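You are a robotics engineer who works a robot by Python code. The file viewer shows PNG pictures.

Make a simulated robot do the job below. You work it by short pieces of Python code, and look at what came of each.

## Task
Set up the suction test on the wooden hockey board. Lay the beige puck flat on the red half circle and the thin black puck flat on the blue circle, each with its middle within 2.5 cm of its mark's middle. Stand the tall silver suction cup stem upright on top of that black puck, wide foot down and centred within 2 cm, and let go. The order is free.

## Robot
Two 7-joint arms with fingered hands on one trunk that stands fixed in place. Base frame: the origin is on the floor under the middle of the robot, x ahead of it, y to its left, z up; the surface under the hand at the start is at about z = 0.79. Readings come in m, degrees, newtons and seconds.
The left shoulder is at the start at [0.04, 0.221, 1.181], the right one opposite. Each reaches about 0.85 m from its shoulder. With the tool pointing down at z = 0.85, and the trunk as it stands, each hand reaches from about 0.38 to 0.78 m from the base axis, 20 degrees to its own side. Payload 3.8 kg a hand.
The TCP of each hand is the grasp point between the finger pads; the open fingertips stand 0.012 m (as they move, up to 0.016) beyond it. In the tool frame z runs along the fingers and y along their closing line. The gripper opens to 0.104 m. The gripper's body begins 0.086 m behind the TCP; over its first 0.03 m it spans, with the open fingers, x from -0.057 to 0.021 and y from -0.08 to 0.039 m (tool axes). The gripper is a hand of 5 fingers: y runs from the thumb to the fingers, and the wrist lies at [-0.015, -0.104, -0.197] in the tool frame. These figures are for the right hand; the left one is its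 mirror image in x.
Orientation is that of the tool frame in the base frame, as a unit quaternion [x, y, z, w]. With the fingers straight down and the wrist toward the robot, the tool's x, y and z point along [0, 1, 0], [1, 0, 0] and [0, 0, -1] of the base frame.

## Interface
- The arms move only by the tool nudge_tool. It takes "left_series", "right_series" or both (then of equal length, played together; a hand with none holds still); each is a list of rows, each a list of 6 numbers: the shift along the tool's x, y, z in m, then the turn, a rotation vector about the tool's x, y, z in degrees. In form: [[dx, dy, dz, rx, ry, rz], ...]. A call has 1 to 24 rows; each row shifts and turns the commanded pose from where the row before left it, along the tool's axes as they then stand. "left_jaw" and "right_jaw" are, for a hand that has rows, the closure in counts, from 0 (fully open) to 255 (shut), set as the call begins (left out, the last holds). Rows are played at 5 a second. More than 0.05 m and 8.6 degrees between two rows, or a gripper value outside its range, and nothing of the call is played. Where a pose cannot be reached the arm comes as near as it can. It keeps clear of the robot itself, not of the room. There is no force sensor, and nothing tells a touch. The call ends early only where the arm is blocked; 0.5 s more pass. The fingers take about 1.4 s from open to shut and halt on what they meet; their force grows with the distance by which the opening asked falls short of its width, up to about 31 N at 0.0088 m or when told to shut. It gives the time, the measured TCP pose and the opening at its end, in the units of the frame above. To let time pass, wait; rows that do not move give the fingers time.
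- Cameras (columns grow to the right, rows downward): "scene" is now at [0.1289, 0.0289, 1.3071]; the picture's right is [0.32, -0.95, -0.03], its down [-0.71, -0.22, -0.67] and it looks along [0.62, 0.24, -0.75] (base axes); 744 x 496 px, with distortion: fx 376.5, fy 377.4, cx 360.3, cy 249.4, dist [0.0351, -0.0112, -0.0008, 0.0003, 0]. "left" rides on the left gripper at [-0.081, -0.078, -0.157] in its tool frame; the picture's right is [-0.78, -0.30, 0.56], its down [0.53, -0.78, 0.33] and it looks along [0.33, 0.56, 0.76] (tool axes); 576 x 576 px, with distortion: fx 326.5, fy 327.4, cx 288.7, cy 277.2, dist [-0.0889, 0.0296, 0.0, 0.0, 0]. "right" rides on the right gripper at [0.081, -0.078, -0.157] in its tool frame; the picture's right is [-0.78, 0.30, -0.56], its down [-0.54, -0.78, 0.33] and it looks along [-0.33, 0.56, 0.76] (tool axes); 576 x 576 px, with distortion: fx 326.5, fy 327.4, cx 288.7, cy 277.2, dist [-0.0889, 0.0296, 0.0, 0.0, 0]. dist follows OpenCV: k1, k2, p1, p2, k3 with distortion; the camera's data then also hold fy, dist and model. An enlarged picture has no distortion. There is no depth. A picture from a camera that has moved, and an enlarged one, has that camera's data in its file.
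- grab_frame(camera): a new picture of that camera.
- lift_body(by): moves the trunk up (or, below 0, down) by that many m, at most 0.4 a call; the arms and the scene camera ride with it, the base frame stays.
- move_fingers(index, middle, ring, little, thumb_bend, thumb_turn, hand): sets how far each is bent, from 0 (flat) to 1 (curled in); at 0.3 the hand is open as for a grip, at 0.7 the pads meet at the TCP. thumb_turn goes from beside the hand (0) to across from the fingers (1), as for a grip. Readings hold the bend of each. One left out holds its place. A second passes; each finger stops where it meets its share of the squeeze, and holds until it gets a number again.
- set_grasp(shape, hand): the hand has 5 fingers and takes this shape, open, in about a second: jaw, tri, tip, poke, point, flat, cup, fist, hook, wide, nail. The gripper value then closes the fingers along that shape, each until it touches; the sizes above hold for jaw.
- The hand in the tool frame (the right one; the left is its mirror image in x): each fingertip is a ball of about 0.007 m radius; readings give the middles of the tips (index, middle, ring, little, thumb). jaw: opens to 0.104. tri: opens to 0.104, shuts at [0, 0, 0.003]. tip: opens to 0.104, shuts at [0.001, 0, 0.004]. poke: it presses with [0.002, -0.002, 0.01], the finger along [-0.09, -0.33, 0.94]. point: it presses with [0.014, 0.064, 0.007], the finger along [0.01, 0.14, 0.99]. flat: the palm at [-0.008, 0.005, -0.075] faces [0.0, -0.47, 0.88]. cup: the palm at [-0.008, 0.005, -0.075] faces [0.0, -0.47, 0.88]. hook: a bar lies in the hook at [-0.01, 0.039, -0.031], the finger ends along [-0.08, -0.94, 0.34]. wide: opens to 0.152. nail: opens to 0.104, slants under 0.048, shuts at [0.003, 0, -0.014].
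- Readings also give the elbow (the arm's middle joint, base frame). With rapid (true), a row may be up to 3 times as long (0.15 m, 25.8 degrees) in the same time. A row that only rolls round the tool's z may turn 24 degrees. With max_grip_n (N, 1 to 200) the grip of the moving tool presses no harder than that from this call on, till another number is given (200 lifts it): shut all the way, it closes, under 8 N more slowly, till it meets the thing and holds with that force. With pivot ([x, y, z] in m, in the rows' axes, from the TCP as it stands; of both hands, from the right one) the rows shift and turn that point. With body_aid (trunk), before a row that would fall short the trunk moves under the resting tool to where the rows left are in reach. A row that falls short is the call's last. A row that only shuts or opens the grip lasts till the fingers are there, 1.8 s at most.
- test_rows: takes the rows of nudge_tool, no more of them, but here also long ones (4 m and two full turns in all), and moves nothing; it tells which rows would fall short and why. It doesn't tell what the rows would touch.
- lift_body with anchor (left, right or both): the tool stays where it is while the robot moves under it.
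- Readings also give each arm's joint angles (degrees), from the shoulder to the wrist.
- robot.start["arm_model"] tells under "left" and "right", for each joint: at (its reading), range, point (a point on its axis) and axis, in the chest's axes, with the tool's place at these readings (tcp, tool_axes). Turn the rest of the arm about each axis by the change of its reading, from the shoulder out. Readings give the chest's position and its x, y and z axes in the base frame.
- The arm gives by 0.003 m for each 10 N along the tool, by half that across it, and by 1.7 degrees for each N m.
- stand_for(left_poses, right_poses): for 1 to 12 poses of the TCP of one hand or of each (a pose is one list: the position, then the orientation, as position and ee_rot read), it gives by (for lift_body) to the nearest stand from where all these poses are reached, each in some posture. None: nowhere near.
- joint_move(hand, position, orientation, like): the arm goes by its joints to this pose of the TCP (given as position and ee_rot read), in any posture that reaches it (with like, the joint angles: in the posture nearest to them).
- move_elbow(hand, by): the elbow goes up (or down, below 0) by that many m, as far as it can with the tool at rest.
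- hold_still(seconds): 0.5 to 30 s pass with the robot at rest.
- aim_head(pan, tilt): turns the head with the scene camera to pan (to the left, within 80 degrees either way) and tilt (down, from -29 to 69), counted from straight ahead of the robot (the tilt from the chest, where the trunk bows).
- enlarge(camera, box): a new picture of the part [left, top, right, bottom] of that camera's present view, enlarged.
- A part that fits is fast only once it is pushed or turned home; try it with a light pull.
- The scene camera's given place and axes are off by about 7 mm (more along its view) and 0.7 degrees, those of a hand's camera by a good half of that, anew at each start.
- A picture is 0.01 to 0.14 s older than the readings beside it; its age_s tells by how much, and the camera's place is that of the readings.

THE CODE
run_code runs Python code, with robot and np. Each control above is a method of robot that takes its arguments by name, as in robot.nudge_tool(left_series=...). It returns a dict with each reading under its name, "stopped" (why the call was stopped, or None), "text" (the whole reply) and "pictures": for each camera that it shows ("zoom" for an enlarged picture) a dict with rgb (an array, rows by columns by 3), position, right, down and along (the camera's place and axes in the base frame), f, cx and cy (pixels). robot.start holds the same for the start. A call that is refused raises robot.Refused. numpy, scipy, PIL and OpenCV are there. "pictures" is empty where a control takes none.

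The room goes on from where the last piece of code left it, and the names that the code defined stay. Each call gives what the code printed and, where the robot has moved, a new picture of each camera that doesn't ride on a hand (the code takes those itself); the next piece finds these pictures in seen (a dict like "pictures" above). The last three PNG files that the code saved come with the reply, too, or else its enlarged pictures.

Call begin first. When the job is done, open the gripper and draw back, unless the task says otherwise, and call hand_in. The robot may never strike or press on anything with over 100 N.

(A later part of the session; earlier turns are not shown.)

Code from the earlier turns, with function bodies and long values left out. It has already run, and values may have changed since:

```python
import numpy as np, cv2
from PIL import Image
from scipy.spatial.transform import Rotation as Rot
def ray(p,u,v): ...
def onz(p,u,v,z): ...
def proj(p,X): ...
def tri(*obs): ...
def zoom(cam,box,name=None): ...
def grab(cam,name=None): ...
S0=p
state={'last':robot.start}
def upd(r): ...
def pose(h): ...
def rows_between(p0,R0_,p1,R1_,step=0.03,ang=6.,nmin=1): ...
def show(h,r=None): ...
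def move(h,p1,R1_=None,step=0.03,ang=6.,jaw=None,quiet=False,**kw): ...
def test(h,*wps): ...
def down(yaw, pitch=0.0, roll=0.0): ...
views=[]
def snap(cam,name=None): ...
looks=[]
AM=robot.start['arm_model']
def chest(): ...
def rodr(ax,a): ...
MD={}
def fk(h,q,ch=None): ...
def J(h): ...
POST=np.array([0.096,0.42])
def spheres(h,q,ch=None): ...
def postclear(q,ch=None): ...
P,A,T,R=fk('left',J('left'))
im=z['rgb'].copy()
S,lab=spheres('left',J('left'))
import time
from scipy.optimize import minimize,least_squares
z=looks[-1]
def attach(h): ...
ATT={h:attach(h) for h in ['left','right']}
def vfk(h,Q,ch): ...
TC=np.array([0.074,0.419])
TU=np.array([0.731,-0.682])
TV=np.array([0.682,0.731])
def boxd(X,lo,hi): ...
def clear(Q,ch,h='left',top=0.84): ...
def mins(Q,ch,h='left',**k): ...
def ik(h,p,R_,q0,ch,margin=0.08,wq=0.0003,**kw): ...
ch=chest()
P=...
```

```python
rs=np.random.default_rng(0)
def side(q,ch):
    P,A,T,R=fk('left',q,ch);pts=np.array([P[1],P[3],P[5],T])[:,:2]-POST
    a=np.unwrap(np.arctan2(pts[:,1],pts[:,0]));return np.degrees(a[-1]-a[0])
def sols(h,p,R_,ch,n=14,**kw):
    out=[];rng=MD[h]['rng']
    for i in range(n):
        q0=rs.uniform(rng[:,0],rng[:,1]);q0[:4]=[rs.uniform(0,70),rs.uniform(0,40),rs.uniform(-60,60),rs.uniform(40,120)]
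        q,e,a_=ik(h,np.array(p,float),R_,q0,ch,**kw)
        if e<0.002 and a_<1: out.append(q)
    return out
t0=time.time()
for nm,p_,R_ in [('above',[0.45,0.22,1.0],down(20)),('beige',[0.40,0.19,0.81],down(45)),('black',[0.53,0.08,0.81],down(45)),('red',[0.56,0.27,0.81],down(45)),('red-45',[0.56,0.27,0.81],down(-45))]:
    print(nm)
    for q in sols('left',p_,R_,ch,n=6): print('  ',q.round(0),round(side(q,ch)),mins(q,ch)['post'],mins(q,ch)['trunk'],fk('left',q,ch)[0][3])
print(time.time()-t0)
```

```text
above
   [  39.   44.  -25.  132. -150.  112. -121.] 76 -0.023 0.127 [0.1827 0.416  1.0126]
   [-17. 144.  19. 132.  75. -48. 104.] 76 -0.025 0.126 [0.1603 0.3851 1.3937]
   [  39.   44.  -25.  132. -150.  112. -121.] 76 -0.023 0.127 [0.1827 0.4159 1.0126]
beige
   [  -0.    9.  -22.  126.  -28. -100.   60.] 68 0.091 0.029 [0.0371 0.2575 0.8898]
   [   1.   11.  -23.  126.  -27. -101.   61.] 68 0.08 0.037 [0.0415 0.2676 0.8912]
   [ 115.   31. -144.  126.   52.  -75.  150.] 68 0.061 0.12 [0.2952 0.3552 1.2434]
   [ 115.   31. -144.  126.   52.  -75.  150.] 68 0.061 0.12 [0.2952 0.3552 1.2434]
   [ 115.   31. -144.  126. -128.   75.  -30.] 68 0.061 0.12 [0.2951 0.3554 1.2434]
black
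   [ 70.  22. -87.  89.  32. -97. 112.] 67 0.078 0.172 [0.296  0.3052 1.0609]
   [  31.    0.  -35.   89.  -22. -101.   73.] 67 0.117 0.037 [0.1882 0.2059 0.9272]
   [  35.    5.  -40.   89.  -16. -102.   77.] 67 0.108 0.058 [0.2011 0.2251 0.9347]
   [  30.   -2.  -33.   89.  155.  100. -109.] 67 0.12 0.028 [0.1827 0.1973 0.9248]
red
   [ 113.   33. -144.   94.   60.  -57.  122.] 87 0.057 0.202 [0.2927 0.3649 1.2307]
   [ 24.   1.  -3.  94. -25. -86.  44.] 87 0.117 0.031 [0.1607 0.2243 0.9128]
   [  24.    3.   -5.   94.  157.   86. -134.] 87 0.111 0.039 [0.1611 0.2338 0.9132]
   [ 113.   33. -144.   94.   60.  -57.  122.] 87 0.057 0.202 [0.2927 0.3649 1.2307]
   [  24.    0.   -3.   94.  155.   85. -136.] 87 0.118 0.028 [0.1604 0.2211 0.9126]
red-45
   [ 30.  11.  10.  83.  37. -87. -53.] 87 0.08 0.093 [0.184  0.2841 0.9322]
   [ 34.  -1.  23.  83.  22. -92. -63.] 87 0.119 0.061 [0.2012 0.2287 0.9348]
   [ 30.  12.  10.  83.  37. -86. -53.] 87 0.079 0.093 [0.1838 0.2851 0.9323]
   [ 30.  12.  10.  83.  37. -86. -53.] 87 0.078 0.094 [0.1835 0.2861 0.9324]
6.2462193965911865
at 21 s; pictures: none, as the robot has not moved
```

```python
def opt_path(Q0,ch,h='left',mp=0.08,free_end=False,it=60,**kw):
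    Q0=np.array(Q0,float);n=len(Q0);rng=MD[h]['rng']
    W=np.array([1,1,.8,.8,.4,.4,.3])
    def pen(Q):
        c=clear(Q,ch,h,**kw)
        return 3*(np.maximum(mp-c['post'],0)**2).sum(1)+2*(np.maximum(0.06-c['table'],0)**2).sum(1)+2*(np.maximum(0.05-c['trunk'],0)**2).sum(1)+(np.maximum(0.04-c['self'],0)**2).sum(1)+(np.maximum(0.03-c['room'],0)**2).sum(1)
    def f(x):
        Q=np.vstack([Q0[0],x.reshape(-1,7),Q0[-1]]);D=np.diff(Q,axis=0)*W;ks=2e-7*n
        Qi=Q[1:-1];big=np.vstack([Qi]+[Qi+0.05*np.eye(7)[j] for j in range(7)]);pp=pen(big).reshape(8,-1)
        g=((pp[1:]-pp[0])/0.05).T+ks*2*(D[:-1]-D[1:])*W
        return (pp[0].sum()+ks*(D**2).sum())*1e3,g.ravel()*1e3
    s=minimize(f,Q0[1:-1].ravel(),jac=True,method='L-BFGS-B',bounds=[(a+4,b-4) for a,b in rng]*(n-2),options=dict(maxiter=it))
    return np.vstack([Q0[0],s.x.reshape(-1,7),Q0[-1]]),s.fun
def dense(Q,k=5): return np.vstack([np.linspace(Q[i],Q[i+1],k,endpoint=False) for i in range(len(Q)-1)]+[Q[-1]])
def jgo(h,q,tol=6):
    P,A,T,R=fk(h,q)
    r=upd(robot.joint_move(hand=h,position=[float(x) for x in T],orientation=[float(x) for x in Rot.from_matrix(R).as_quat()],like=[float(x) for x in q]))
    e=np.abs(J(h)-q).max();print(J(h),'err',e.round(1),'tcp',r[h+'_position'],mins(J(h),chest(),h),r['stopped'])
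    return r['stopped'] is None and e<tol
ch=chest()
for q in [[-20,55,58,122,70,-89,5],[-25,52,70,116,70,-89,0],[-30,50,85,108,70,-89,0]]:
    print(q,fk('left',q)[2],fk('left',q)[0][[3,5]].ravel(),mins(q,ch))
Qa=np.array([J('left'),[-20,55,58,122,70,-89,5],[-25,52,70,116,70,-89,0],[-30,50,85,108,70,-89,0]])
print([mins(q,ch)['post'] for q in dense(Qa,3)])
```

```text
[-20, 55, 58, 122, 70, -89, 5] [0.368  0.4876 1.0392] [-0.0088  0.4749  1.0421  0.2581  0.4959  1.2338] {'post': 0.019, 'table': 0.163, 'trunk': 0.257, 'self': 0.199, 'room': 0.325}
[-25, 52, 70, 116, 70, -89, 0] [0.3326 0.5631 1.054 ] [-0.0311  0.4685  1.0405  0.2138  0.5542  1.2434] {'post': 0.042, 'table': 0.17, 'trunk': 0.256, 'self': 0.213, 'room': 0.248}
[-30, 50, 85, 108, 70, -89, 0] [0.2725 0.6468 1.0879] [-0.0535  0.4639  1.046   0.141   0.6134  1.2657] {'post': 0.058, 'table': 0.184, 'trunk': 0.252, 'self': 0.24, 'room': 0.153}
[0.005, 0.009, 0.014, 0.019, 0.026, 0.033, 0.042, 0.051, 0.055, 0.058]
at 21 s; pictures: none, as the robot has not moved
```

```python
for q in Qa[1:]:
    if not jgo('left',q): break
print(state['last']['chest position'],state['last']['chest axes'])
snap('left','l.png')
```

```text
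[-29.3  58.2  63.4 121.8  73.7 -83.8   6.7] err 9.3 tcp [0.368, 0.488, 1.0398] {'post': 0.023, 'table': 0.18, 'trunk': 0.258, 'self': 0.202, 'room': 0.32} None
[0.0005, -0.0003, 1.1826] [[0.9942, -0.0001, -0.1075], [0.0001, 1.0, 0.0001], [0.1075, -0.0001, 0.9942]]
at 22 s; pictures: scene, l.png
```

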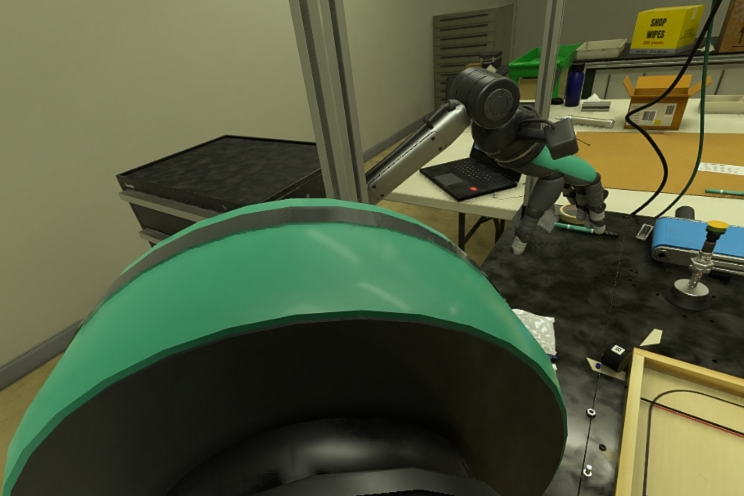

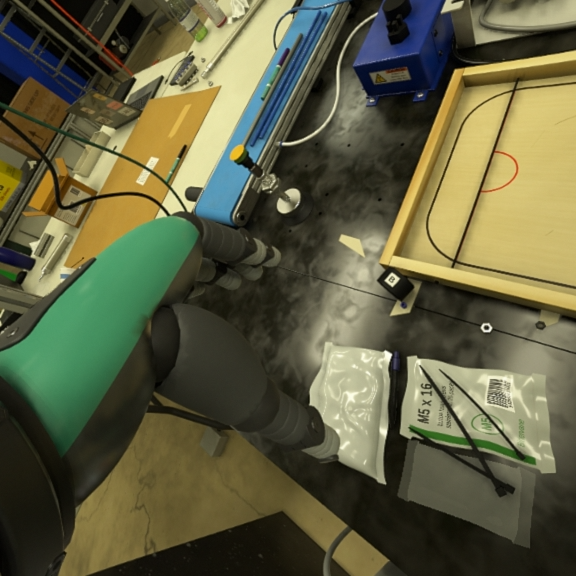

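```python
print(state['last']['text'])
for q in Qa[2:]:
    if not jgo('left',q,tol=16): break
snap('left','l.png')
```

```text
clock: 22.0
left_position: [0.368, 0.488, 1.0398]
left_ee_rot: [0.679, 0.734, 0.006, 0.012]
left_opening: 0.1036
left_shape: jaw
left_bend: [0.3, 0.3, 0.3, 0.3, 0.3, 0.97]
left_fingertips: [[-0.0044, 0.0578, 0.003], [0.0115, 0.0586, 0.0048], [0.028, 0.0605, 0.0], [0.0431, 0.0572, -0.0185], [0.0002, -0.0585, 0.0023]]
left_joint angles: [-29.3, 58.2, 63.4, 121.8, 73.7, -83.8, 6.7]
left_elbow: [-0.0225, 0.4836, 1.0612]
right_position: [0.3997, -0.2201, 1.0972]
right_ee_rot: [0.707, 0.707, -0.001, -0.001]
right_opening: 0.1039
right_shape: jaw
right_bend: [0.3, 0.3, 0.3, 0.3, 0.3, 0.97]
right_fingertips: [[0.006, 0.0584, 0.003], [-0.011, 0.0594, 0.0037], [-0.0284, 0.0589, -0.0001], [-0.0424, 0.0571, -0.0203], [0.0001, -0.0585, 0.0016]]
right_joint angles: [110.3, 78.6, -79.3, 137.9, -101.7, 85.4, -120.7]
right_elbow: [0.1245, -0.5026, 1.2078]
trunk travel left (down, up): [-0.257, 0.2]
chest position: [0.0005, -0.0003, 1.1826]
chest axes: [[0.9942, -0.0001, -0.1075], [0.0001, 1.0, 0.0001], [0.1075, -0.0001, 0.9942]]
head pan, tilt: [80.1, 30.0]
[-39.2  54.3  76.6 116.2  75.4 -81.4   2.5] err 14.2 tcp [0.3302, 0.5625, 1.05] {'post': 0.049, 'table': 0.196, 'trunk': 0.263, 'self': 0.215, 'room': 0.248} None
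[-34.3  50.2  86.5 107.7  72.4 -86.6   0.6] err 4.3 tcp [0.2708, 0.6473, 1.0882] {'post': 0.067, 'table': 0.2, 'trunk': 0.252, 'self': 0.239, 'room': 0.154} None
at 24 s; pictures: scene, l.png
```

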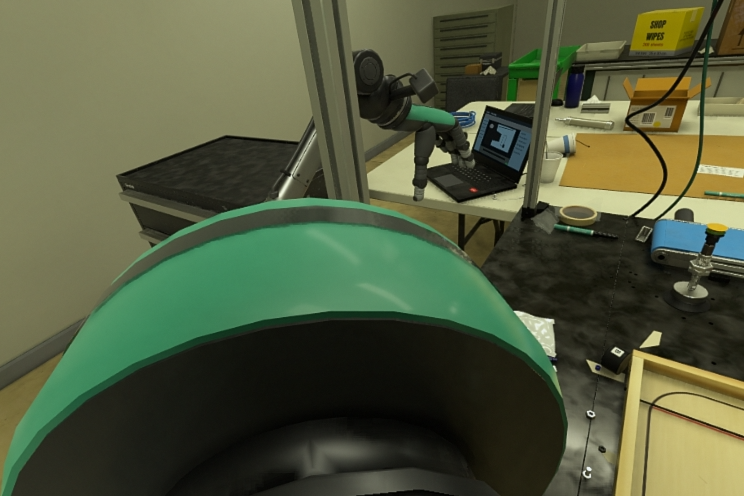

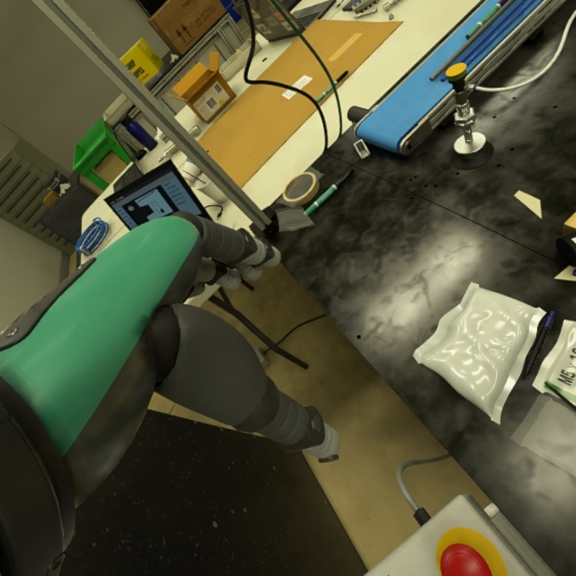

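```python
z=views[-1]
for zz in [0.8,0.85,0.9]: print('estop',onz(z,465,565,zz),onz(z,465,497,zz),onz(S0,42,362,zz))
CH={0:chest()}
for i in range(4):
    r=upd(robot.lift_body(by=0.05));CH[round(0.05*(i+1),2)]=chest()
    print(r['chest position'],r['chest axes'][0],r['trunk travel left (down, up)'],r['left_position'],J('left'),mins(J('left'),chest()),r['stopped'])
    if r['stopped'] or mins(J('left'),chest())['post']<0.04: break
snap('left','l.png')
```

```text
estop [0.1381 0.5927 0.8   ] [0.1965 0.5902 0.8   ] [0.2107 0.5615 0.8   ]
estop [0.1464 0.5868 0.85  ] [0.1981 0.5845 0.85  ] [0.2026 0.509  0.85  ]
estop [0.1547 0.5808 0.9   ] [0.1998 0.5789 0.9   ] [0.1945 0.4564 0.9   ]
[-0.0108, 0.0005, 1.2344] [0.9981, 0.0, -0.0611] [-0.307, 0.15] [0.2719, 0.647, 1.1368] [-10.1  48.4  75.3 107.2  58.1 -99.3  -4.8] {'post': 0.026, 'table': 0.178, 'trunk': 0.246, 'self': 0.235, 'room': 0.153} None
at 25 s; pictures: scene, l.png
```

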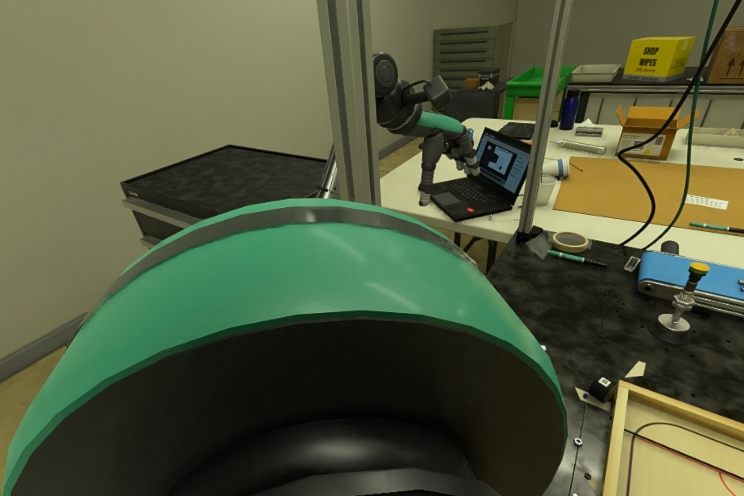

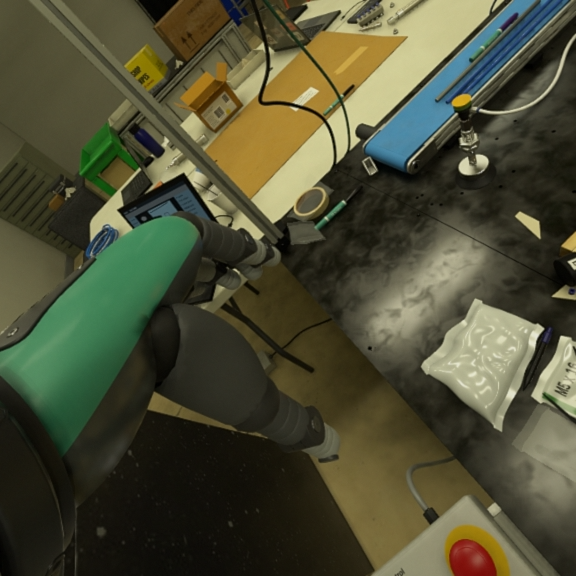

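```python
za,zb=views[-2],views[-1]
print('black corner',tri((za,303,453),(zb,308,448)),[onz(zb,308,448,zz) for zz in (0,0.4,0.8)])
print('white table corner',[onz(zb,190,310,zz) for zz in (0.7,0.8)])
print('estop',tri((za,465,567),(zb,473,563)))
zs=seen['scene']
print([onz(zs,*uv,0.75) for uv in [(383,200),(420,217),(383,190)]])
ch=chest()
Qb=np.array([J('left'),[-25,48,92,100,60,-95,-5],[-35,45,105,95,60,-95,-5],[-42,42,120,92,60,-95,-5]])
for q in Qb: print(q,fk('left',q)[2],fk('left',q)[0][[3,5]].ravel(),fk('left',q)[3][:,2],mins(q,ch))
```

```text
black corner (array([0.2149, 0.7869, 0.83  ]), [0.0107, 0.0107]) [array([0.2354, 1.2658, 0.    ]), array([0.2279, 1.0402, 0.4   ]), array([0.2205, 0.8147, 0.8   ])]
white table corner [array([0.5403, 1.3527, 0.7   ]), array([0.4844, 1.2145, 0.8   ])]
estop (array([0.1422, 0.5873, 0.8392]), [0.0012, 0.0012])
[array([0.3573, 1.5476, 0.75  ]), array([0.4556, 1.3454, 0.75  ]), array([0.3824, 1.6573, 0.75  ])]
[-10.1  48.4  75.3 107.2  58.1 -99.3  -4.8] [0.2726 0.6468 1.1368] [-0.0043  0.4589  1.0628  0.1406  0.6143  1.3144] [ 0.1709 -0.0082 -0.9852] {'post': 0.026, 'table': 0.178, 'trunk': 0.246, 'self': 0.235, 'room': 0.153}
[-25.  48.  92. 100.  60. -95.  -5.] [0.1864 0.7151 1.1409] [-0.0547  0.4583  1.0803  0.0604  0.657   1.3164] [ 0.1928  0.015  -0.9811] {'post': 0.062, 'table': 0.213, 'trunk': 0.246, 'self': 0.25, 'room': 0.077}
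[-35.  45. 105.  95.  60. -95.  -5.] [0.0925 0.7495 1.142 ] [-0.093   0.4482  1.0912 -0.0201  0.6737  1.3199] [ 0.189   0.019  -0.9818] {'post': 0.083, 'table': 0.238, 'trunk': 0.236, 'self': 0.252, 'room': 0.037}
[-42.  42. 120.  92.  60. -95.  -5.] [-0.0057  0.7647  1.1782] [-0.124   0.4359  1.1027 -0.1129  0.6597  1.3441] [ 0.248   0.1044 -0.9631] {'post': 0.096, 'table': 0.26, 'trunk': 0.223, 'self': 0.253, 'room': 0.021}
at 25 s; pictures: none, as the robot has not moved
```

```python
ok=True
for q in Qb[1:]:
    if not jgo('left',q,tol=20): ok=False;break
l1=snap('left')
if ok:
  for i in range(3):
    r=upd(robot.lift_body(by=0.05));CH[round(0.05*(i+2),2)]=chest()
    print(r['chest position'],r['chest axes'][0],r['trunk travel left (down, up)'],r['left_position'],J('left'),mins(J('left'),chest()),r['stopped'])
    if r['stopped'] or mins(J('left'),chest())['post']<0.05: break
l2=snap('left')
Image.fromarray(np.hstack([l1['rgb'],l2['rgb']])).save('l.png')
```

```text
[-43.2  46.9  95.8 100.   70.4 -84.3  -0.4] err 18.2 tcp [0.1854, 0.7158, 1.141] {'post': 0.089, 'table': 0.267, 'trunk': 0.242, 'self': 0.249, 'room': 0.076} None
[-43.   43.4 105.9  94.9  66.1 -90.1  -2.5] err 8.0 tcp [0.0902, 0.7484, 1.1447] {'post': 0.095, 'table': 0.266, 'trunk': 0.23, 'self': 0.252, 'room': 0.038} None
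[-45.3  40.7 119.9  91.7  63.  -92.9  -3.8] err 3.3 tcp [-0.0071, 0.7649, 1.1807] {'post': 0.103, 'table': 0.274, 'trunk': 0.219, 'self': 0.254, 'room': 0.021} None
[-0.0222, 0.0005, 1.287] [0.9996, 0.0, -0.0275] [-0.357, 0.1] [-0.0056, 0.7642, 1.2306] [-36.   44.9 118.6  92.8  53.7 -99.1  -6.8] {'post': 0.091, 'table': 0.287, 'trunk': 0.234, 'self': 0.251, 'room': 0.022} None
[-0.0262, -0.0002, 1.3365] [1.0, 0.0, -0.0075] [-0.407, 0.05] [-0.0066, 0.7637, 1.2798] [ -24.3   49.2  116.6   93.3   43.3 -105.   -12. ] {'post': 0.068, 'table': 0.307, 'trunk': 0.247, 'self': 0.235, 'room': 0.022} None
[-0.0297, -0.0022, 1.3866] [1.0, 0.0, -0.0002] [-0.456, 0.0] [-0.0065, 0.7646, 1.3306] [  -8.4   53.9  113.    93.4   30.3 -110.9  -20.1] {'post': 0.03, 'table': 0.345, 'trunk': 0.261, 'self': 0.22, 'room': 0.024} None
at 33 s; pictures: scene, l.png
```

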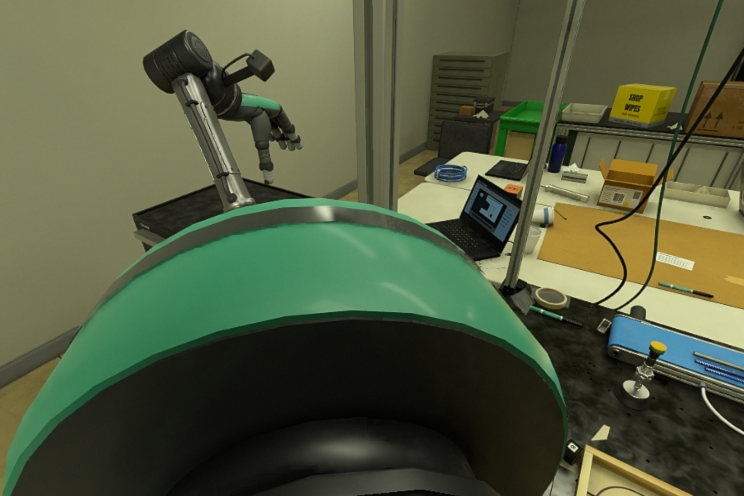

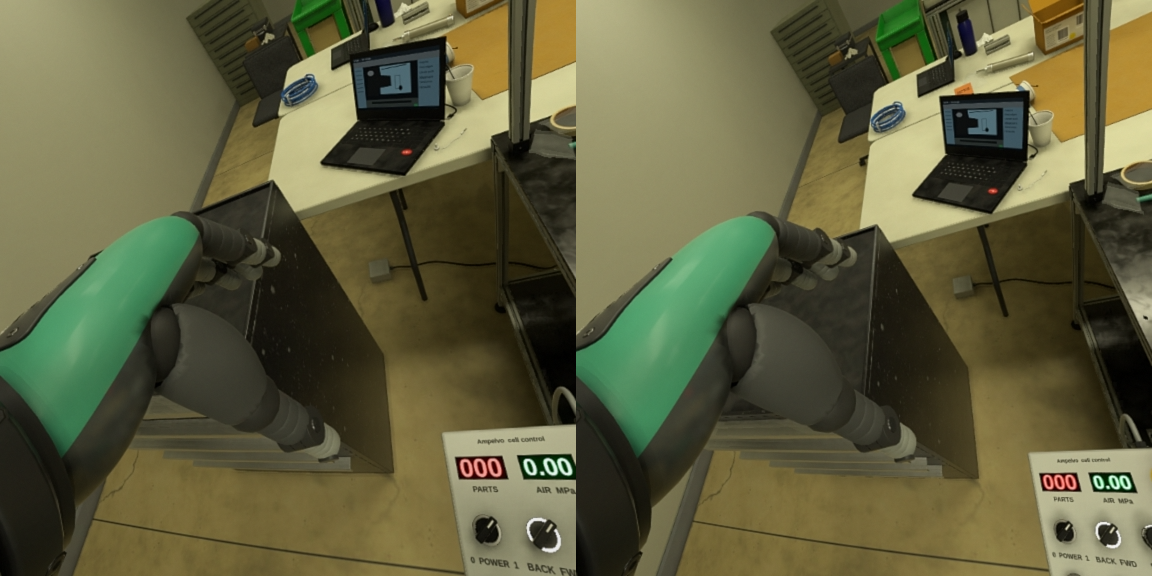

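```python
zs=seen['scene']
print('cab far top corner',tri((l1,273,181),(l2,876-576,226)))
print('cab bottom near',tri((l1,393,472),(l2,977-576,477)),onz(l1,393,472,0))
print('cab bottom far',onz(l1,385,355,0))
print('cab left top corner',tri((zs,132,214),(looks[-1],118,177)))
print('cab far left top corner',tri((zs,245,179),(looks[-1],226,135)))
print('panel corner',tri((l1,442,433),(l2,1029-576,453)))
print('panel knob',tri((l1,486,530),(l2,1064-576,533)))
for zz in (0.95,1.0,1.05):print(onz(l1,240,420,zz),onz(l1,150,420,zz),onz(l2,810-576,417,zz))
for uv in [(352,0),(397,0),(357,195),(397,195)]:
    o,d=ray(zs,*uv);print(o,np.degrees(np.arctan2(d[1],d[0])).round(1),o+d*(0.42-o[1])/d[1])
```

```text
cab far top corner (array([0.2305, 1.2912, 0.9687]), [0.0019, 0.0019])
cab bottom near (array([-0.1042,  1.0365, -0.2809]), [0.0007, 0.0007]) [-0.0885  0.9675  0.    ]
cab bottom far [0.238  1.2812 0.    ]
cab left top corner (array([-0.5874,  1.4906,  0.9584]), [0.0005, 0.0005])
cab far left top corner (array([-0.1956,  1.5602,  1.0386]), [0.0145, 0.0145])
panel corner (array([0.0464, 0.7551, 0.7936]), [0.0003, 0.0003])
panel knob (array([-0.0127,  0.6547,  0.7428]), [0.0009, 0.0009])
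[-0.1324  0.9207  0.95  ] [-0.2569  1.0524  0.95  ] [-0.1864  1.0466  0.95  ]
[-0.1164  0.884   1.    ] [-0.2246  0.9984  1.    ] [-0.1698  1.0083  1.    ]
[-0.1004  0.8472  1.05  ] [-0.1922  0.9443  1.05  ] [-0.1532  0.97    1.05  ]
[0.017  0.0962 1.542 ] 81.1 [0.0674 0.42   1.5598]
[0.017  0.0962 1.542 ] 75.5 [0.1008 0.42   1.5601]
[0.017  0.0962 1.542 ] 80.6 [0.0704 0.42   1.4109]
[0.017  0.0962 1.542 ] 74.2 [0.1088 0.42   1.4083]
at 33 s; pictures: none, as the robot has not moved
```

```python
POST=np.array([0.094,0.425])
def clear(Q,ch,h='left',top=0.84):
    X,T,R=vfk(h,Q,ch);S,link,lab=ATT[h];r=S[:,3];o={}
    o['post']=np.linalg.norm(X[...,:2]-POST,axis=-1)-r-0.022
    Y=np.stack([(X[...,:2]-TC)@TU,(X[...,:2]-TC)@TV,X[...,2]],-1)
    o['table']=np.minimum(boxd(Y,np.array([0,-0.01,-1.]),np.array([1.15,0.8,top])),boxd(Y,np.array([-0.28,-0.08,0.]),np.array([0,0.25,0.88])))-r
    C=(X-ch[0])@ch[1];k=lab!='upper'
    o['trunk']=(boxd(C,np.array([-0.3,-0.15,-1.2]),np.array([0.13,0.15,0.35]))-r)[:,k]
    k=link>=5;u=np.where(lab=='upper')[0][::2]
    o['self']=(np.linalg.norm(X[:,k,None]-X[:,None,u],axis=-1)-r[k][:,None]-r[u][None]).reshape(len(X),-1)
    o['room']=np.minimum(np.minimum(0.9-np.abs(X[...,1]),X[...,0]+0.5),1.75-X[...,2])-r
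    return o
def opt_path(Q0,ch,h='left',mp=0.11,it=150,**kw):
    Q0=np.array(Q0,float);n=len(Q0);rng=MD[h]['rng']
    W=np.array([1,1,.8,.8,.5,.5,.5])
    def pen(Q):
        c=clear(Q,ch,h,**kw);lim=np.maximum(28-np.minimum(Q-rng[:,0],rng[:,1]-Q),0)
        return 3*(np.maximum(mp-c['post'],0)**2).sum(1)+2*(np.maximum(0.08-c['table'],0)**2).sum(1)+2*(np.maximum(0.06-c['trunk'],0)**2).sum(1)+(np.maximum(0.04-c['self'],0)**2).sum(1)+(np.maximum(0.03-c['room'],0)**2).sum(1)+1e-5*(lim**2).sum(1)
    def f(x):
        Q=np.vstack([Q0[0],x.reshape(-1,7),Q0[-1]]);D=np.diff(Q,axis=0)*W;ks=1.5e-6*n
        Qi=Q[1:-1];big=np.vstack([Qi]+[Qi+0.05*np.eye(7)[j] for j in range(7)]);pp=pen(big).reshape(8,-1)
        g=((pp[1:]-pp[0])/0.05).T+ks*2*(D[:-1]-D[1:])*W
        return (pp[0].sum()+ks*(D**2).sum())*1e3,g.ravel()*1e3
    s=minimize(f,Q0[1:-1].ravel(),jac=True,method='L-BFGS-B',bounds=[(a+4,b-4) for a,b in rng]*(n-2),options=dict(maxiter=it))
    return np.vstack([Q0[0],s.x.reshape(-1,7),Q0[-1]]),s.fun
ch=chest()
qg,e,a_=ik('left',np.array([0.45,0.2,1.02]),down(10,15),np.array([15,15,-15,100,-20,-80,40.]),ch,margin=0.11);print(qg,e,a_,mins(qg,ch))
W0=np.array([J('left'),[-40,45,105,90,50,-85,0],[-45,30,60,85,20,-50,0],[-40,15,15,90,0,-50,0],[-20,12,-5,115,-10,-70,20],qg])
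Qp,c=opt_path(dense(W0,5),ch);print(c)
for q in Qp: print(q.round(0),fk('left',q)[2].round(2),fk('left',q)[0][3].round(2),list(mins(q,ch).values()))
```

```text
[-10.0215   9.3399  -9.6812 122.0351 -13.3104 -62.5126  25.4638] 1.0483416201502117e-06 0.0004951669315217371 {'post': 0.109, 'table': 0.152, 'trunk': 0.045, 'self': 0.162, 'room': 0.298}
137.0261104003828
[  -8.   54.  113.   93.   30. -111.  -20.] [-0.01  0.76  1.33] [-0.02  0.47  1.24] [0.028, 0.295, 0.261, 0.22, 0.044]
[-24.  38. 110.  93.  28. -96. -20.] [-0.07  0.78  1.21] [-0.09  0.42  1.2 ] [0.092, 0.255, 0.209, 0.245, 0.027]
[-26.  33. 105.  93.  26. -91. -19.] [-0.09  0.78  1.17] [-0.1   0.4   1.18] [0.106, 0.246, 0.19, 0.25, 0.025]
[-28.  29. 101.  93.  23. -87. -18.] [-0.1   0.78  1.14] [-0.11  0.39  1.18] [0.116, 0.243, 0.177, 0.249, 0.027]
[-29.  26.  97.  93.  20. -82. -17.] [-0.1   0.78  1.11] [-0.12  0.37  1.17] [0.123, 0.231, 0.164, 0.244, 0.028]
[-31.  23.  92.  93.  18. -77. -17.] [-0.1   0.78  1.08] [-0.12  0.36  1.17] [0.129, 0.208, 0.152, 0.238, 0.028]
[-32.  21.  88.  93.  15. -71. -16.] [-0.11  0.78  1.06] [-0.13  0.35  1.16] [0.133, 0.188, 0.14, 0.232, 0.028]
[-34.  18.  84.  94.  11. -65. -15.] [-0.11  0.78  1.04] [-0.14  0.34  1.16] [0.135, 0.172, 0.128, 0.226, 0.028]
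[-35.  16.  80.  94.   8. -58. -15.] [-0.11  0.78  1.03] [-0.14  0.33  1.16] [0.136, 0.161, 0.117, 0.219, 0.028]
[-37.  14.  76.  94.   3. -51. -15.] [-0.1   0.79  1.02] [-0.15  0.32  1.16] [0.131, 0.155, 0.108, 0.213, 0.028]
[-39.  12.  73.  94.  -1. -43. -15.] [-0.09  0.79  1.02] [-0.16  0.31  1.16] [0.119, 0.137, 0.1, 0.207, 0.029]
[-40.  11.  70.  95.  -6. -35. -15.] [-0.07  0.79  1.02] [-0.16  0.3   1.17] [0.111, 0.118, 0.092, 0.202, 0.033]
[-43.  10.  66.  95. -11. -27. -15.] [-0.06  0.79  1.02] [-0.17  0.29  1.17] [0.108, 0.098, 0.085, 0.198, 0.045]
[-46.   8.  62.  96. -16. -20. -15.] [-0.03  0.78  1.01] [-0.19  0.29  1.18] [0.104, 0.079, 0.078, 0.196, 0.069]
[-49.   8.  55.  99. -21. -14. -16.] [0.02 0.74 0.99] [-0.2   0.28  1.19] [0.086, 0.059, 0.071, 0.194, 0.118]
[-36.   4.   8. 116. -26. -16. -14.] [0.36 0.34 0.93] [-0.14  0.24  1.13] [0.092, 0.067, 0.032, 0.172, 0.298]
[-32.   7.   3. 117. -25. -20. -11.] [0.39 0.3  0.95] [-0.12  0.26  1.13] [0.105, 0.078, 0.045, 0.169, 0.298]
[-30.   9.   0. 117. -24. -24.  -7.] [0.4  0.29 0.95] [-0.11  0.26  1.12] [0.108, 0.079, 0.053, 0.169, 0.298]
[-28.   9.  -1. 117. -23. -29.  -3.] [0.41 0.28 0.95] [-0.1   0.27  1.12] [0.109, 0.079, 0.056, 0.169, 0.298]
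[-25.  10.  -2. 117. -22. -34.   1.] [0.41 0.28 0.95] [-0.09  0.27  1.11] [0.11, 0.08, 0.058, 0.17, 0.298]
[-23.  10.  -3. 117. -21. -39.   5.] [0.42 0.27 0.95] [-0.08  0.27  1.11] [0.109, 0.082, 0.058, 0.171, 0.298]
[-21.  10.  -4. 117. -19. -44.  10.] [0.42 0.27 0.95] [-0.06  0.27  1.11] [0.109, 0.086, 0.059, 0.173, 0.298]
[-18.  10.  -5. 117. -17. -49.  14.] [0.43 0.26 0.96] [-0.05  0.27  1.1 ] [0.109, 0.092, 0.059, 0.174, 0.298]
[-16.  10.  -6. 118. -16. -53.  18.] [0.43 0.25 0.97] [-0.04  0.27  1.1 ] [0.108, 0.104, 0.057, 0.174, 0.298]
[-13.  10.  -7. 119. -15. -58.  22.] [0.44 0.23 0.99] [-0.03  0.27  1.1 ] [0.107, 0.123, 0.054, 0.17, 0.298]
[-10.   9. -10. 122. -13. -63.  25.] [0.45 0.2  1.02] [-0.01  0.26  1.1 ] [0.109, 0.152, 0.045, 0.162, 0.298]
at 33 s; pictures: none, as the robot has not moved
```

```python
REQ=dict(post=0.07,table=0.04,trunk=0.025,self=0.02,room=0.0)
def free(Q):
    c=clear(Q,ch);return all(c[k].min()>v for k,v in REQ.items())
WJ=np.array([1,1,.9,.8,.4,.4,.3])
def edge(a,b): return free(np.linspace(a,b,int(np.abs((b-a)*WJ).sum()/3)+2))
def rrt(qa,qb,T=25):
    lo=np.array([-55,-5,-60,20,-90,-100,-90]);hi=np.array([30,60,125,130,90,70,90])
    A=([qa],[-1]);B=([qb],[-1]);t0=time.time();flip=False
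    def ext(Tr,q):
        i=np.linalg.norm((np.array(Tr[0])-q)*WJ,axis=1).argmin();a=Tr[0][i];d=np.linalg.norm((q-a)*WJ);n=a+(q-a)*min(1,15/d)
        if edge(a,n): Tr[0].append(n);Tr[1].append(i);return 2 if d<=15 else 1
        return 0
    def back(Tr):
        i=len(Tr[0])-1;o=[]
        while i>=0:o.append(Tr[0][i]);i=Tr[1][i]
        return o
    while time.time()-t0<T:
        if ext(A,rs.uniform(lo,hi)):
            s=1
            while s==1:s=ext(B,A[0][-1])
            if s==2:
                p=back(A)[::-1]+back(B)[1:];return p[::-1] if flip else p
        A,B=B,A;flip=not flip
def resample(Q,n):
    Q=np.array(Q);s=np.r_[0,np.cumsum(np.linalg.norm(np.diff(Q,axis=0)*WJ,axis=1))]
    return np.stack([np.interp(np.linspace(0,s[-1],n),s,Q[:,j]) for j in range(7)],1)
qs=np.array([-30,36,108,93,28,-92,-19.]);print(free(qs),free(qg))
p_=rrt(qs,qg);print(p_ is not None and len(p_))
for k in range(300):
    i,j=sorted(rs.integers(0,len(p_),2))
    if j>i+1 and edge(p_[i],p_[j]): p_=p_[:i+1]+p_[j:]
Qr=resample(p_,50)
Qp,c=opt_path(Qr,ch,mp=0.10,it=100);print(c,mins(dense(Qp),ch))
for q in Qp[::2]: print(q.round(0),fk('left',q)[2].round(2),fk('left',q)[0][3].round(2),list(mins(q,ch).values()))
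```

```text
True True
False
Traceback (most recent call last):
  File "code18", line 31, in <module>
    i,j=sorted(rs.integers(0,len(p_),2))
                             ~~~^^^^
TypeError: object of type 'NoneType' has no len()
at 33 s; pictures: none, as the robot has not moved
```

```python
W0=np.array([qs,[-40,25,100,55,10,-50,-10],[-45,15,60,40,0,0,0],[-45,12,15,40,0,50,0],[-45,10,0,55,0,85,0],[-45,10,0,85,0,55,0],[-36,8,0,116,-10,0,0],qg])
Qr=resample(W0,50);print(mins(dense(Qr),ch))
Qp,c=opt_path(Qr,ch,mp=0.105,it=60);print(c,mins(dense(Qp),ch))
for q in Qp[::2]: print(q.round(0),fk('left',q)[2].round(2),fk('left',q)[0][3].round(2),fk('left',q)[0][5].round(2),list(mins(q,ch).values()))
```

```text
{'post': 0.013, 'table': -0.11, 'trunk': -0.015, 'self': 0.162, 'room': -0.009}
172.0618466145827 {'post': 0.092, 'table': -0.024, 'trunk': -0.007, 'self': 0.162, 'room': 0.018}
[-30.  36. 108.  93.  28. -92. -19.] [-0.09  0.79  1.21] [-0.11  0.41  1.2 ] [-0.11  0.67  1.4 ] [0.106, 0.263, 0.203, 0.249, 0.018]
[-32.  30. 104.  85.  24. -86. -17.] [-0.14  0.78  1.11] [-0.12  0.39  1.19] [-0.13  0.69  1.32] [0.119, 0.246, 0.181, 0.251, 0.024]
[-34.  26. 100.  77.  20. -76. -14.] [-0.19  0.77  1.05] [-0.13  0.37  1.18] [-0.15  0.7   1.25] [0.127, 0.2, 0.165, 0.243, 0.028]
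[-37.  23.  96.  69.  16. -64. -12.] [-0.25  0.76  0.98] [-0.15  0.36  1.18] [-0.19  0.69  1.18] [0.132, 0.178, 0.15, 0.233, 0.04]
[-39.  20.  93.  60.  11. -52. -10.] [-0.31  0.74  0.93] [-0.16  0.35  1.18] [-0.22  0.66  1.12] [0.135, 0.133, 0.136, 0.223, 0.063]
[-42.  17.  88.  52.   6. -39. -10.] [-0.38  0.7   0.9 ] [-0.17  0.33  1.18] [-0.26  0.63  1.07] [0.136, 0.087, 0.121, 0.213, 0.082]
[-46.  13.  83.  45.   1. -25. -12.] [-0.45  0.66  0.88] [-0.19  0.31  1.19] [-0.31  0.57  1.03] [0.136, 0.072, 0.104, 0.205, 0.025]
[-44.   9.  72.  39.  -1. -15. -10.] [-0.44  0.6   0.8 ] [-0.18  0.29  1.18] [-0.31  0.51  0.97] [0.136, 0.077, 0.084, 0.201, 0.037]
[-43.   8.  61.  36.  -2.  -7.  -7.] [-0.39  0.56  0.74] [-0.17  0.28  1.17] [-0.29  0.47  0.92] [0.136, 0.08, 0.074, 0.199, 0.072]
[-42.   6.  51.  33.  -4.   1.  -5.] [-0.37  0.51  0.7 ] [-0.17  0.27  1.16] [-0.28  0.42  0.89] [0.136, 0.081, 0.064, 0.198, 0.088]
[-42.   6.  41.  29.  -8.   9.  -4.] [-0.35  0.47  0.68] [-0.17  0.27  1.16] [-0.29  0.39  0.88] [0.136, 0.076, 0.058, 0.198, 0.098]
[-43.   6.  32.  28. -13.  18.  -4.] [-0.31  0.44  0.66] [-0.17  0.27  1.16] [-0.29  0.37  0.87] [0.136, 0.076, 0.056, 0.201, 0.125]
[-43.   6.  24.  28. -18.  27.  -4.] [-0.27  0.4   0.64] [-0.17  0.26  1.16] [-0.28  0.35  0.86] [0.136, 0.078, 0.054, 0.206, 0.159]
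[-43.   8.  17.  29. -20.  36.  -4.] [-0.22  0.37  0.64] [-0.17  0.27  1.16] [-0.27  0.34  0.85] [0.136, 0.079, 0.056, 0.212, 0.158]
[-43.   8.  11.  33. -22.  43.  -6.] [-0.16  0.33  0.64] [-0.16  0.27  1.15] [-0.25  0.33  0.84] [0.136, 0.079, 0.056, 0.219, 0.173]
[-42.   9.   6.  37. -24.  46. -13.] [-0.11  0.3   0.64] [-0.16  0.27  1.15] [-0.22  0.32  0.83] [0.136, 0.079, 0.056, 0.223, 0.197]
[-45.  10.   2.  45. -21.  45. -21.] [-0.08  0.28  0.65] [-0.17  0.27  1.16] [-0.19  0.32  0.84] [0.136, 0.079, 0.059, 0.223, 0.218]
[-47.  11.  -1.  57. -16.  40. -27.] [-0.02  0.28  0.67] [-0.18  0.27  1.17] [-0.15  0.31  0.84] [0.133, 0.062, 0.053, 0.221, 0.247]
[-32.   9.  -4.  93.  -9.  47. -26.] [0.37 0.19 0.96] [-0.12  0.26  1.13] [0.15 0.24 0.94] [0.095, 0.065, 0.042, 0.225, 0.298]
[-27.  10.  -5.  97.  -8.  34. -14.] [0.42 0.18 0.99] [-0.09  0.27  1.12] [0.2  0.24 0.97] [0.107, 0.086, 0.058, 0.213, 0.298]
[-23.  11.  -6. 100.  -7.  20.  -6.] [0.45 0.18 0.99] [-0.07  0.27  1.11] [0.24 0.23 1.01] [0.11, 0.089, 0.059, 0.201, 0.298]
[-19.  11.  -7. 103.  -6.   0.   4.] [0.47 0.19 0.97] [-0.06  0.27  1.11] [0.26 0.23 1.03] [0.106, 0.074, 0.061, 0.192, 0.298]
[-17.  11.  -5. 109.  -8. -19.  13.] [0.48 0.21 0.98] [-0.04  0.27  1.1 ] [0.28 0.23 1.08] [0.105, 0.094, 0.061, 0.183, 0.298]
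[-15.  10.  -6. 115. -10. -37.  19.] [0.47 0.21 1.  ] [-0.03  0.27  1.1 ] [0.29 0.22 1.13] [0.106, 0.12, 0.059, 0.172, 0.298]
[-12.  10.  -8. 120. -12. -54.  23.] [0.46 0.21 1.01] [-0.02  0.27  1.1 ] [0.3  0.2  1.16] [0.105, 0.138, 0.054, 0.167, 0.298]
at 33 s; pictures: none, as the robot has not moved
```

```python
W0=np.array([qs,[-37,23,96,69,16,-64,-12],[-43,10,70,45,0,-35,-5],[-43,8,25,48,0,-35,0],[-43,9,3,70,0,-60,0],[-42,10,0,100,0,-85,0],[-35,10,-3,122,0,-85,10],qg])
Qr=resample(W0,50);print(mins(dense(Qr),ch))
Qp,c=opt_path(Qr,ch,mp=0.105,it=60);print(c,mins(dense(Qp),ch))
for q in Qp[::2]: print(q.round(0),fk('left',q)[2].round(2),fk('left',q)[0][3].round(2),fk('left',q)[0][5].round(2),list(mins(q,ch).values()))
```

```text
{'post': 0.068, 'table': -0.033, 'trunk': -0.015, 'self': 0.162, 'room': 0.006}
190.22039563692113 {'post': 0.091, 'table': -0.024, 'trunk': -0.013, 'self': 0.162, 'room': 0.011}
[-30.  36. 108.  93.  28. -92. -19.] [-0.09  0.79  1.21] [-0.11  0.41  1.2 ] [-0.11  0.67  1.4 ] [0.106, 0.263, 0.203, 0.249, 0.018]
[-32.  31. 104.  87.  25. -87. -17.] [-0.13  0.78  1.13] [-0.12  0.39  1.19] [-0.12  0.69  1.33] [0.118, 0.256, 0.183, 0.252, 0.024]
[-34.  27. 100.  80.  21. -80. -15.] [-0.17  0.77  1.07] [-0.13  0.38  1.19] [-0.14  0.7   1.27] [0.125, 0.21, 0.169, 0.247, 0.029]
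[-36.  24.  96.  74.  17. -72. -13.] [-0.22  0.76  1.01] [-0.14  0.36  1.18] [-0.16  0.69  1.22] [0.131, 0.182, 0.154, 0.239, 0.039]
[-38.  21.  93.  69.  13. -63. -12.] [-0.27  0.74  0.96] [-0.15  0.35  1.18] [-0.19  0.68  1.16] [0.134, 0.165, 0.139, 0.232, 0.059]
[-40.  17.  90.  63.   9. -54. -12.] [-0.33  0.71  0.93] [-0.16  0.33  1.18] [-0.22  0.65  1.11] [0.136, 0.114, 0.123, 0.225, 0.088]
[-43.  13.  87.  57.   3. -47. -14.] [-0.4   0.67  0.9 ] [-0.18  0.32  1.18] [-0.26  0.61  1.07] [0.136, 0.078, 0.106, 0.219, 0.066]
[-45.   8.  80.  50.  -1. -40. -17.] [-0.46  0.58  0.86] [-0.19  0.29  1.18] [-0.3   0.55  1.02] [0.136, 0.068, 0.081, 0.214, 0.011]
[-43.   6.  71.  44.  -1. -38. -13.] [-0.44  0.51  0.79] [-0.18  0.28  1.17] [-0.29  0.5   0.95] [0.136, 0.082, 0.067, 0.212, 0.032]
[-42.   5.  61.  40.  -1. -36.  -9.] [-0.42  0.46  0.75] [-0.17  0.27  1.16] [-0.27  0.46  0.91] [0.136, 0.078, 0.06, 0.211, 0.048]
[-41.   5.  51.  37.  -1. -35.  -5.] [-0.41  0.42  0.72] [-0.17  0.27  1.16] [-0.26  0.43  0.88] [0.136, 0.081, 0.058, 0.21, 0.06]
[-41.   6.  42.  35.  -1. -35.  -3.] [-0.4   0.39  0.71] [-0.16  0.27  1.15] [-0.24  0.4   0.87] [0.136, 0.08, 0.057, 0.21, 0.073]
[-41.   6.  32.  35.  -2. -38.  -2.] [-0.4   0.38  0.71] [-0.16  0.27  1.15] [-0.23  0.39  0.85] [0.136, 0.081, 0.057, 0.211, 0.079]
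[-41.   7.  24.  36.  -3. -41.  -1.] [-0.39  0.37  0.71] [-0.16  0.27  1.15] [-0.22  0.37  0.84] [0.136, 0.08, 0.057, 0.214, 0.087]
[-41.   8.  17.  39.  -5. -46.  -1.] [-0.38  0.37  0.71] [-0.16  0.27  1.15] [-0.2   0.35  0.84] [0.136, 0.079, 0.056, 0.218, 0.101]
[-42.   8.  11.  44.  -8. -51.  -0.] [-0.37  0.37  0.72] [-0.16  0.27  1.15] [-0.18  0.34  0.83] [0.136, 0.078, 0.056, 0.222, 0.118]
[-43.   9.   6.  49. -11. -57.   2.] [-0.35  0.38  0.73] [-0.17  0.27  1.16] [-0.16  0.33  0.83] [0.136, 0.077, 0.057, 0.228, 0.138]
[-45.   9.   3.  55. -14. -66.   8.] [-0.34  0.38  0.75] [-0.17  0.27  1.16] [-0.14  0.32  0.84] [0.136, 0.076, 0.059, 0.236, 0.149]
[-48.  10.   1.  65. -18. -73.  16.] [-0.31  0.38  0.77] [-0.18  0.27  1.17] [-0.12  0.31  0.85] [0.136, 0.072, 0.055, 0.243, 0.177]
[-50.  10.  -1.  82.  -6. -86.  26.] [-0.23  0.31  0.78] [-0.19  0.27  1.18] [-0.04  0.28  0.88] [0.115, 0.049, 0.019, 0.252, 0.247]
[-36.  10.   0. 111.  14. -97.  18.] [0.06 0.21 0.83] [-0.14  0.27  1.14] [0.17 0.25 1.02] [0.104, 0.038, 0.041, 0.225, 0.298]
[-20.  10.  -1. 124.  12. -76.  13.] [0.33 0.2  0.94] [-0.06  0.27  1.11] [0.26 0.24 1.15] [0.104, 0.07, 0.06, 0.163, 0.298]
[-16.  10.  -4. 121.   5. -72.  15.] [0.37 0.2  0.95] [-0.04  0.27  1.1 ] [0.28 0.22 1.15] [0.105, 0.078, 0.059, 0.172, 0.298]
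[-13.  10.  -6. 119.  -1. -71.  19.] [0.39 0.21 0.95] [-0.03  0.27  1.1 ] [0.29 0.21 1.15] [0.104, 0.089, 0.058, 0.177, 0.298]
[-11.  11.  -8. 120.  -9. -66.  23.] [0.43 0.22 0.98] [-0.02  0.27  1.1 ] [0.3  0.2  1.17] [0.104, 0.125, 0.055, 0.17, 0.298]
at 33 s; pictures: none, as the robot has not moved
```

```python
ok=jgo('left',np.array([-30,42,110,93,28,-97,-19.]),tol=20) and jgo('left',Qp[2],tol=20) and jgo('left',Qp[5],tol=20)
for P,R_ in [([-0.15,0.66,1.1],down(-50)),([-0.18,0.62,1.1],down(-70))]:
    q,e,a_=ik('left',np.array(P),R_,J('left'),ch,margin=0.11);print(q.round(0),e,a_,mins(np.linspace(J('left'),q,20),ch))
```

```text
[-29.5  42.  110.1  93.4  27.7 -97.7 -19.5] err 0.7 tcp [-0.0735, 0.7877, 1.2575] {'post': 0.091, 'table': 0.277, 'trunk': 0.225, 'self': 0.244, 'room': 0.017} None
[-31.8  30.7 103.8  86.7  24.2 -87.3 -17.2] err 0.3 tcp [-0.1315, 0.7799, 1.1253] {'post': 0.116, 'table': 0.255, 'trunk': 0.183, 'self': 0.252, 'room': 0.022} None
[-35.   25.5  97.9  77.5  19.  -76.  -14.1] err 0.2 tcp [-0.1933, 0.7693, 1.0367] {'post': 0.126, 'table': 0.194, 'trunk': 0.161, 'self': 0.243, 'room': 0.03} None
[ -63.   31.   92.   65.   90. -112. -127.] 0.01751381224751174 7.125097375021763 {'post': 0.129, 'table': 0.13, 'trunk': 0.161, 'self': 0.177, 'room': 0.033}
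[ -63.   20.   90.   80.   83. -112. -143.] 0.03557992919210595 14.39979273979324 {'post': 0.129, 'table': 0.119, 'trunk': 0.137, 'self': 0.179, 'room': 0.033}
at 36 s; pictures: scene
```

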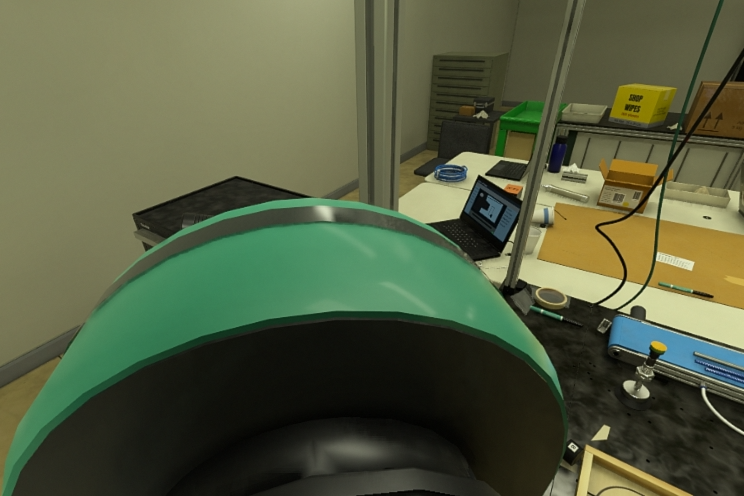

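```python
def campose(h,q):
    P,A,T,R=fk(h,q);s=-1 if h=='left' else 1
    ri=np.array([-0.7764,0.2967*s,-0.5559*s]);dn=np.array([-0.5348*s,-0.777,0.3322]);al=np.array([-0.3334*s,0.5553,0.7619])
    return dict(position=T+R@np.array([0.081*s,-0.078,-0.157]),right=R@ri,down=R@dn,along=R@al,f=326.5,fy=327.4,cx=288.7,cy=277.2,dist=None)
q=J('left')
for j5,j6,j7 in [(19,-76,-80),(19,-76,-110),(30,-85,-110),(40,-85,-120),(50,-85,-130)]:
    q2=q.copy();q2[4:]=j5,j6,j7;c=campose('left',q2)
    print(j5,j6,j7,c['position'].round(2),c['along'].round(2),proj(c,[[0.02,0.45,0.8],[0.094,0.425,0.8],[0,0.15,0.8]]).round(0).tolist(),mins(np.linspace(q,q2,20),ch))
```

```text
19 -76 -80 [-0.15  0.64  1.15] [-0.25  0.74 -0.63] [[2087.0, -2770.0], [21527.0, -46962.0], [-504.0, 1057.0]] {'post': 0.129, 'table': 0.194, 'trunk': 0.161, 'self': 0.204, 'room': 0.033}
19 -76 -110 [-0.2   0.64  1.17] [-0.09  0.74 -0.67] [[248.0, -1462.0], [-61.0, -2414.0], [-5.0, 1811.0]] {'post': 0.129, 'table': 0.19, 'trunk': 0.161, 'self': 0.204, 'room': 0.033}
30 -85 -110 [-0.19  0.63  1.17] [ 0.07  0.62 -0.78] [[374.0, -438.0], [287.0, -585.0], [21604.0, -68619.0]] {'post': 0.129, 'table': 0.139, 'trunk': 0.161, 'self': 0.194, 'room': 0.033}
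40 -85 -120 [-0.19  0.64  1.16] [ 0.28  0.59 -0.76] [[352.0, -310.0], [271.0, -371.0], [1296.0, -4611.0]] {'post': 0.129, 'table': 0.124, 'trunk': 0.161, 'self': 0.194, 'room': 0.033}
50 -85 -130 [-0.19  0.65  1.16] [ 0.48  0.54 -0.7 ] [[349.0, -252.0], [271.0, -266.0], [619.0, -2625.0]] {'post': 0.129, 'table': 0.12, 'trunk': 0.161, 'self': 0.195, 'room': 0.033}
at 36 s; pictures: none, as the robot has not moved
```

```python
def aim(h,target,q0,uv=(400,230),mp=0.11):
    rng=MD[h]['rng']
    def f(q):
        c=campose(h,q);d=np.array(target)-c['position'];d/=np.linalg.norm(d);o,dd=ray(c,*uv);cl=clear(q,ch,h)
        return np.r_[d-dd,5*np.maximum(mp-cl['post'][0],0),5*np.maximum(0.12-cl['table'][0],0),5*np.maximum(0.08-cl['trunk'][0],0),5*np.maximum(0.03-cl['room'][0],0),(q-q0)*0.0006*np.array([2,2,2,2,1,1,1]),0.01*np.maximum(20-np.minimum(q-rng[:,0],rng[:,1]-q),0)]
    return least_squares(f,q0,x_scale=10).x
q2=aim('left',[0.03,0.40,0.8],J('left'));c=campose('left',q2)
print(q2.round(0),c['position'],c['along'],proj(c,[[0.02,0.45,0.8],[0.094,0.425,0.8],[0,0.15,0.8]]).round(0).tolist(),mins(np.linspace(J('left'),q2,20),ch))
```

```text
[ -51.    8.   85.  102.   80. -101.  -67.] [-0.1169  0.5058  1.2119] [ 0.4054  0.1404 -0.9033] [[383.0, 257.0], [368.0, 205.0], [624.0, 125.0]] {'post': 0.109, 'table': 0.099, 'trunk': 0.079, 'self': 0.169, 'room': 0.033}
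at 36 s; pictures: none, as the robot has not moved
```

```python
qv0=J('left')
for q in np.linspace(qv0,q2,5)[1:]:
    if not jgo('left',q,tol=15):break
l3=snap('left');Image.fromarray(cv2.resize(l3['rgb'],None,fx=1.6,fy=1.6,interpolation=cv2.INTER_CUBIC)).save('l.png')
```

```text
[-38.9  21.1  94.9  83.6  34.  -82.  -27.4] err 0.4 tcp [-0.1584, 0.7278, 1.0251] {'post': 0.132, 'table': 0.16, 'trunk': 0.142, 'self': 0.245, 'room': 0.073} None
[-43.1  16.8  91.7  89.8  49.8 -88.4 -40.8] err 0.1 tcp [-0.1238, 0.6747, 1.0201] {'post': 0.134, 'table': 0.109, 'trunk': 0.122, 'self': 0.215, 'room': 0.134} None
[-46.9  12.4  88.8  95.8  65.1 -94.9 -54.4] err 0.3 tcp [-0.0943, 0.6147, 1.0222] {'post': 0.134, 'table': 0.102, 'trunk': 0.101, 'self': 0.188, 'room': 0.205} None
[ -51.1    8.    85.5  102.2   80.8 -100.9  -67.2] err 0.3 tcp [-0.0664, 0.5486, 1.0324] {'post': 0.11, 'table': 0.119, 'trunk': 0.079, 'self': 0.169, 'room': 0.228} None
at 40 s; pictures: scene, l.png
```

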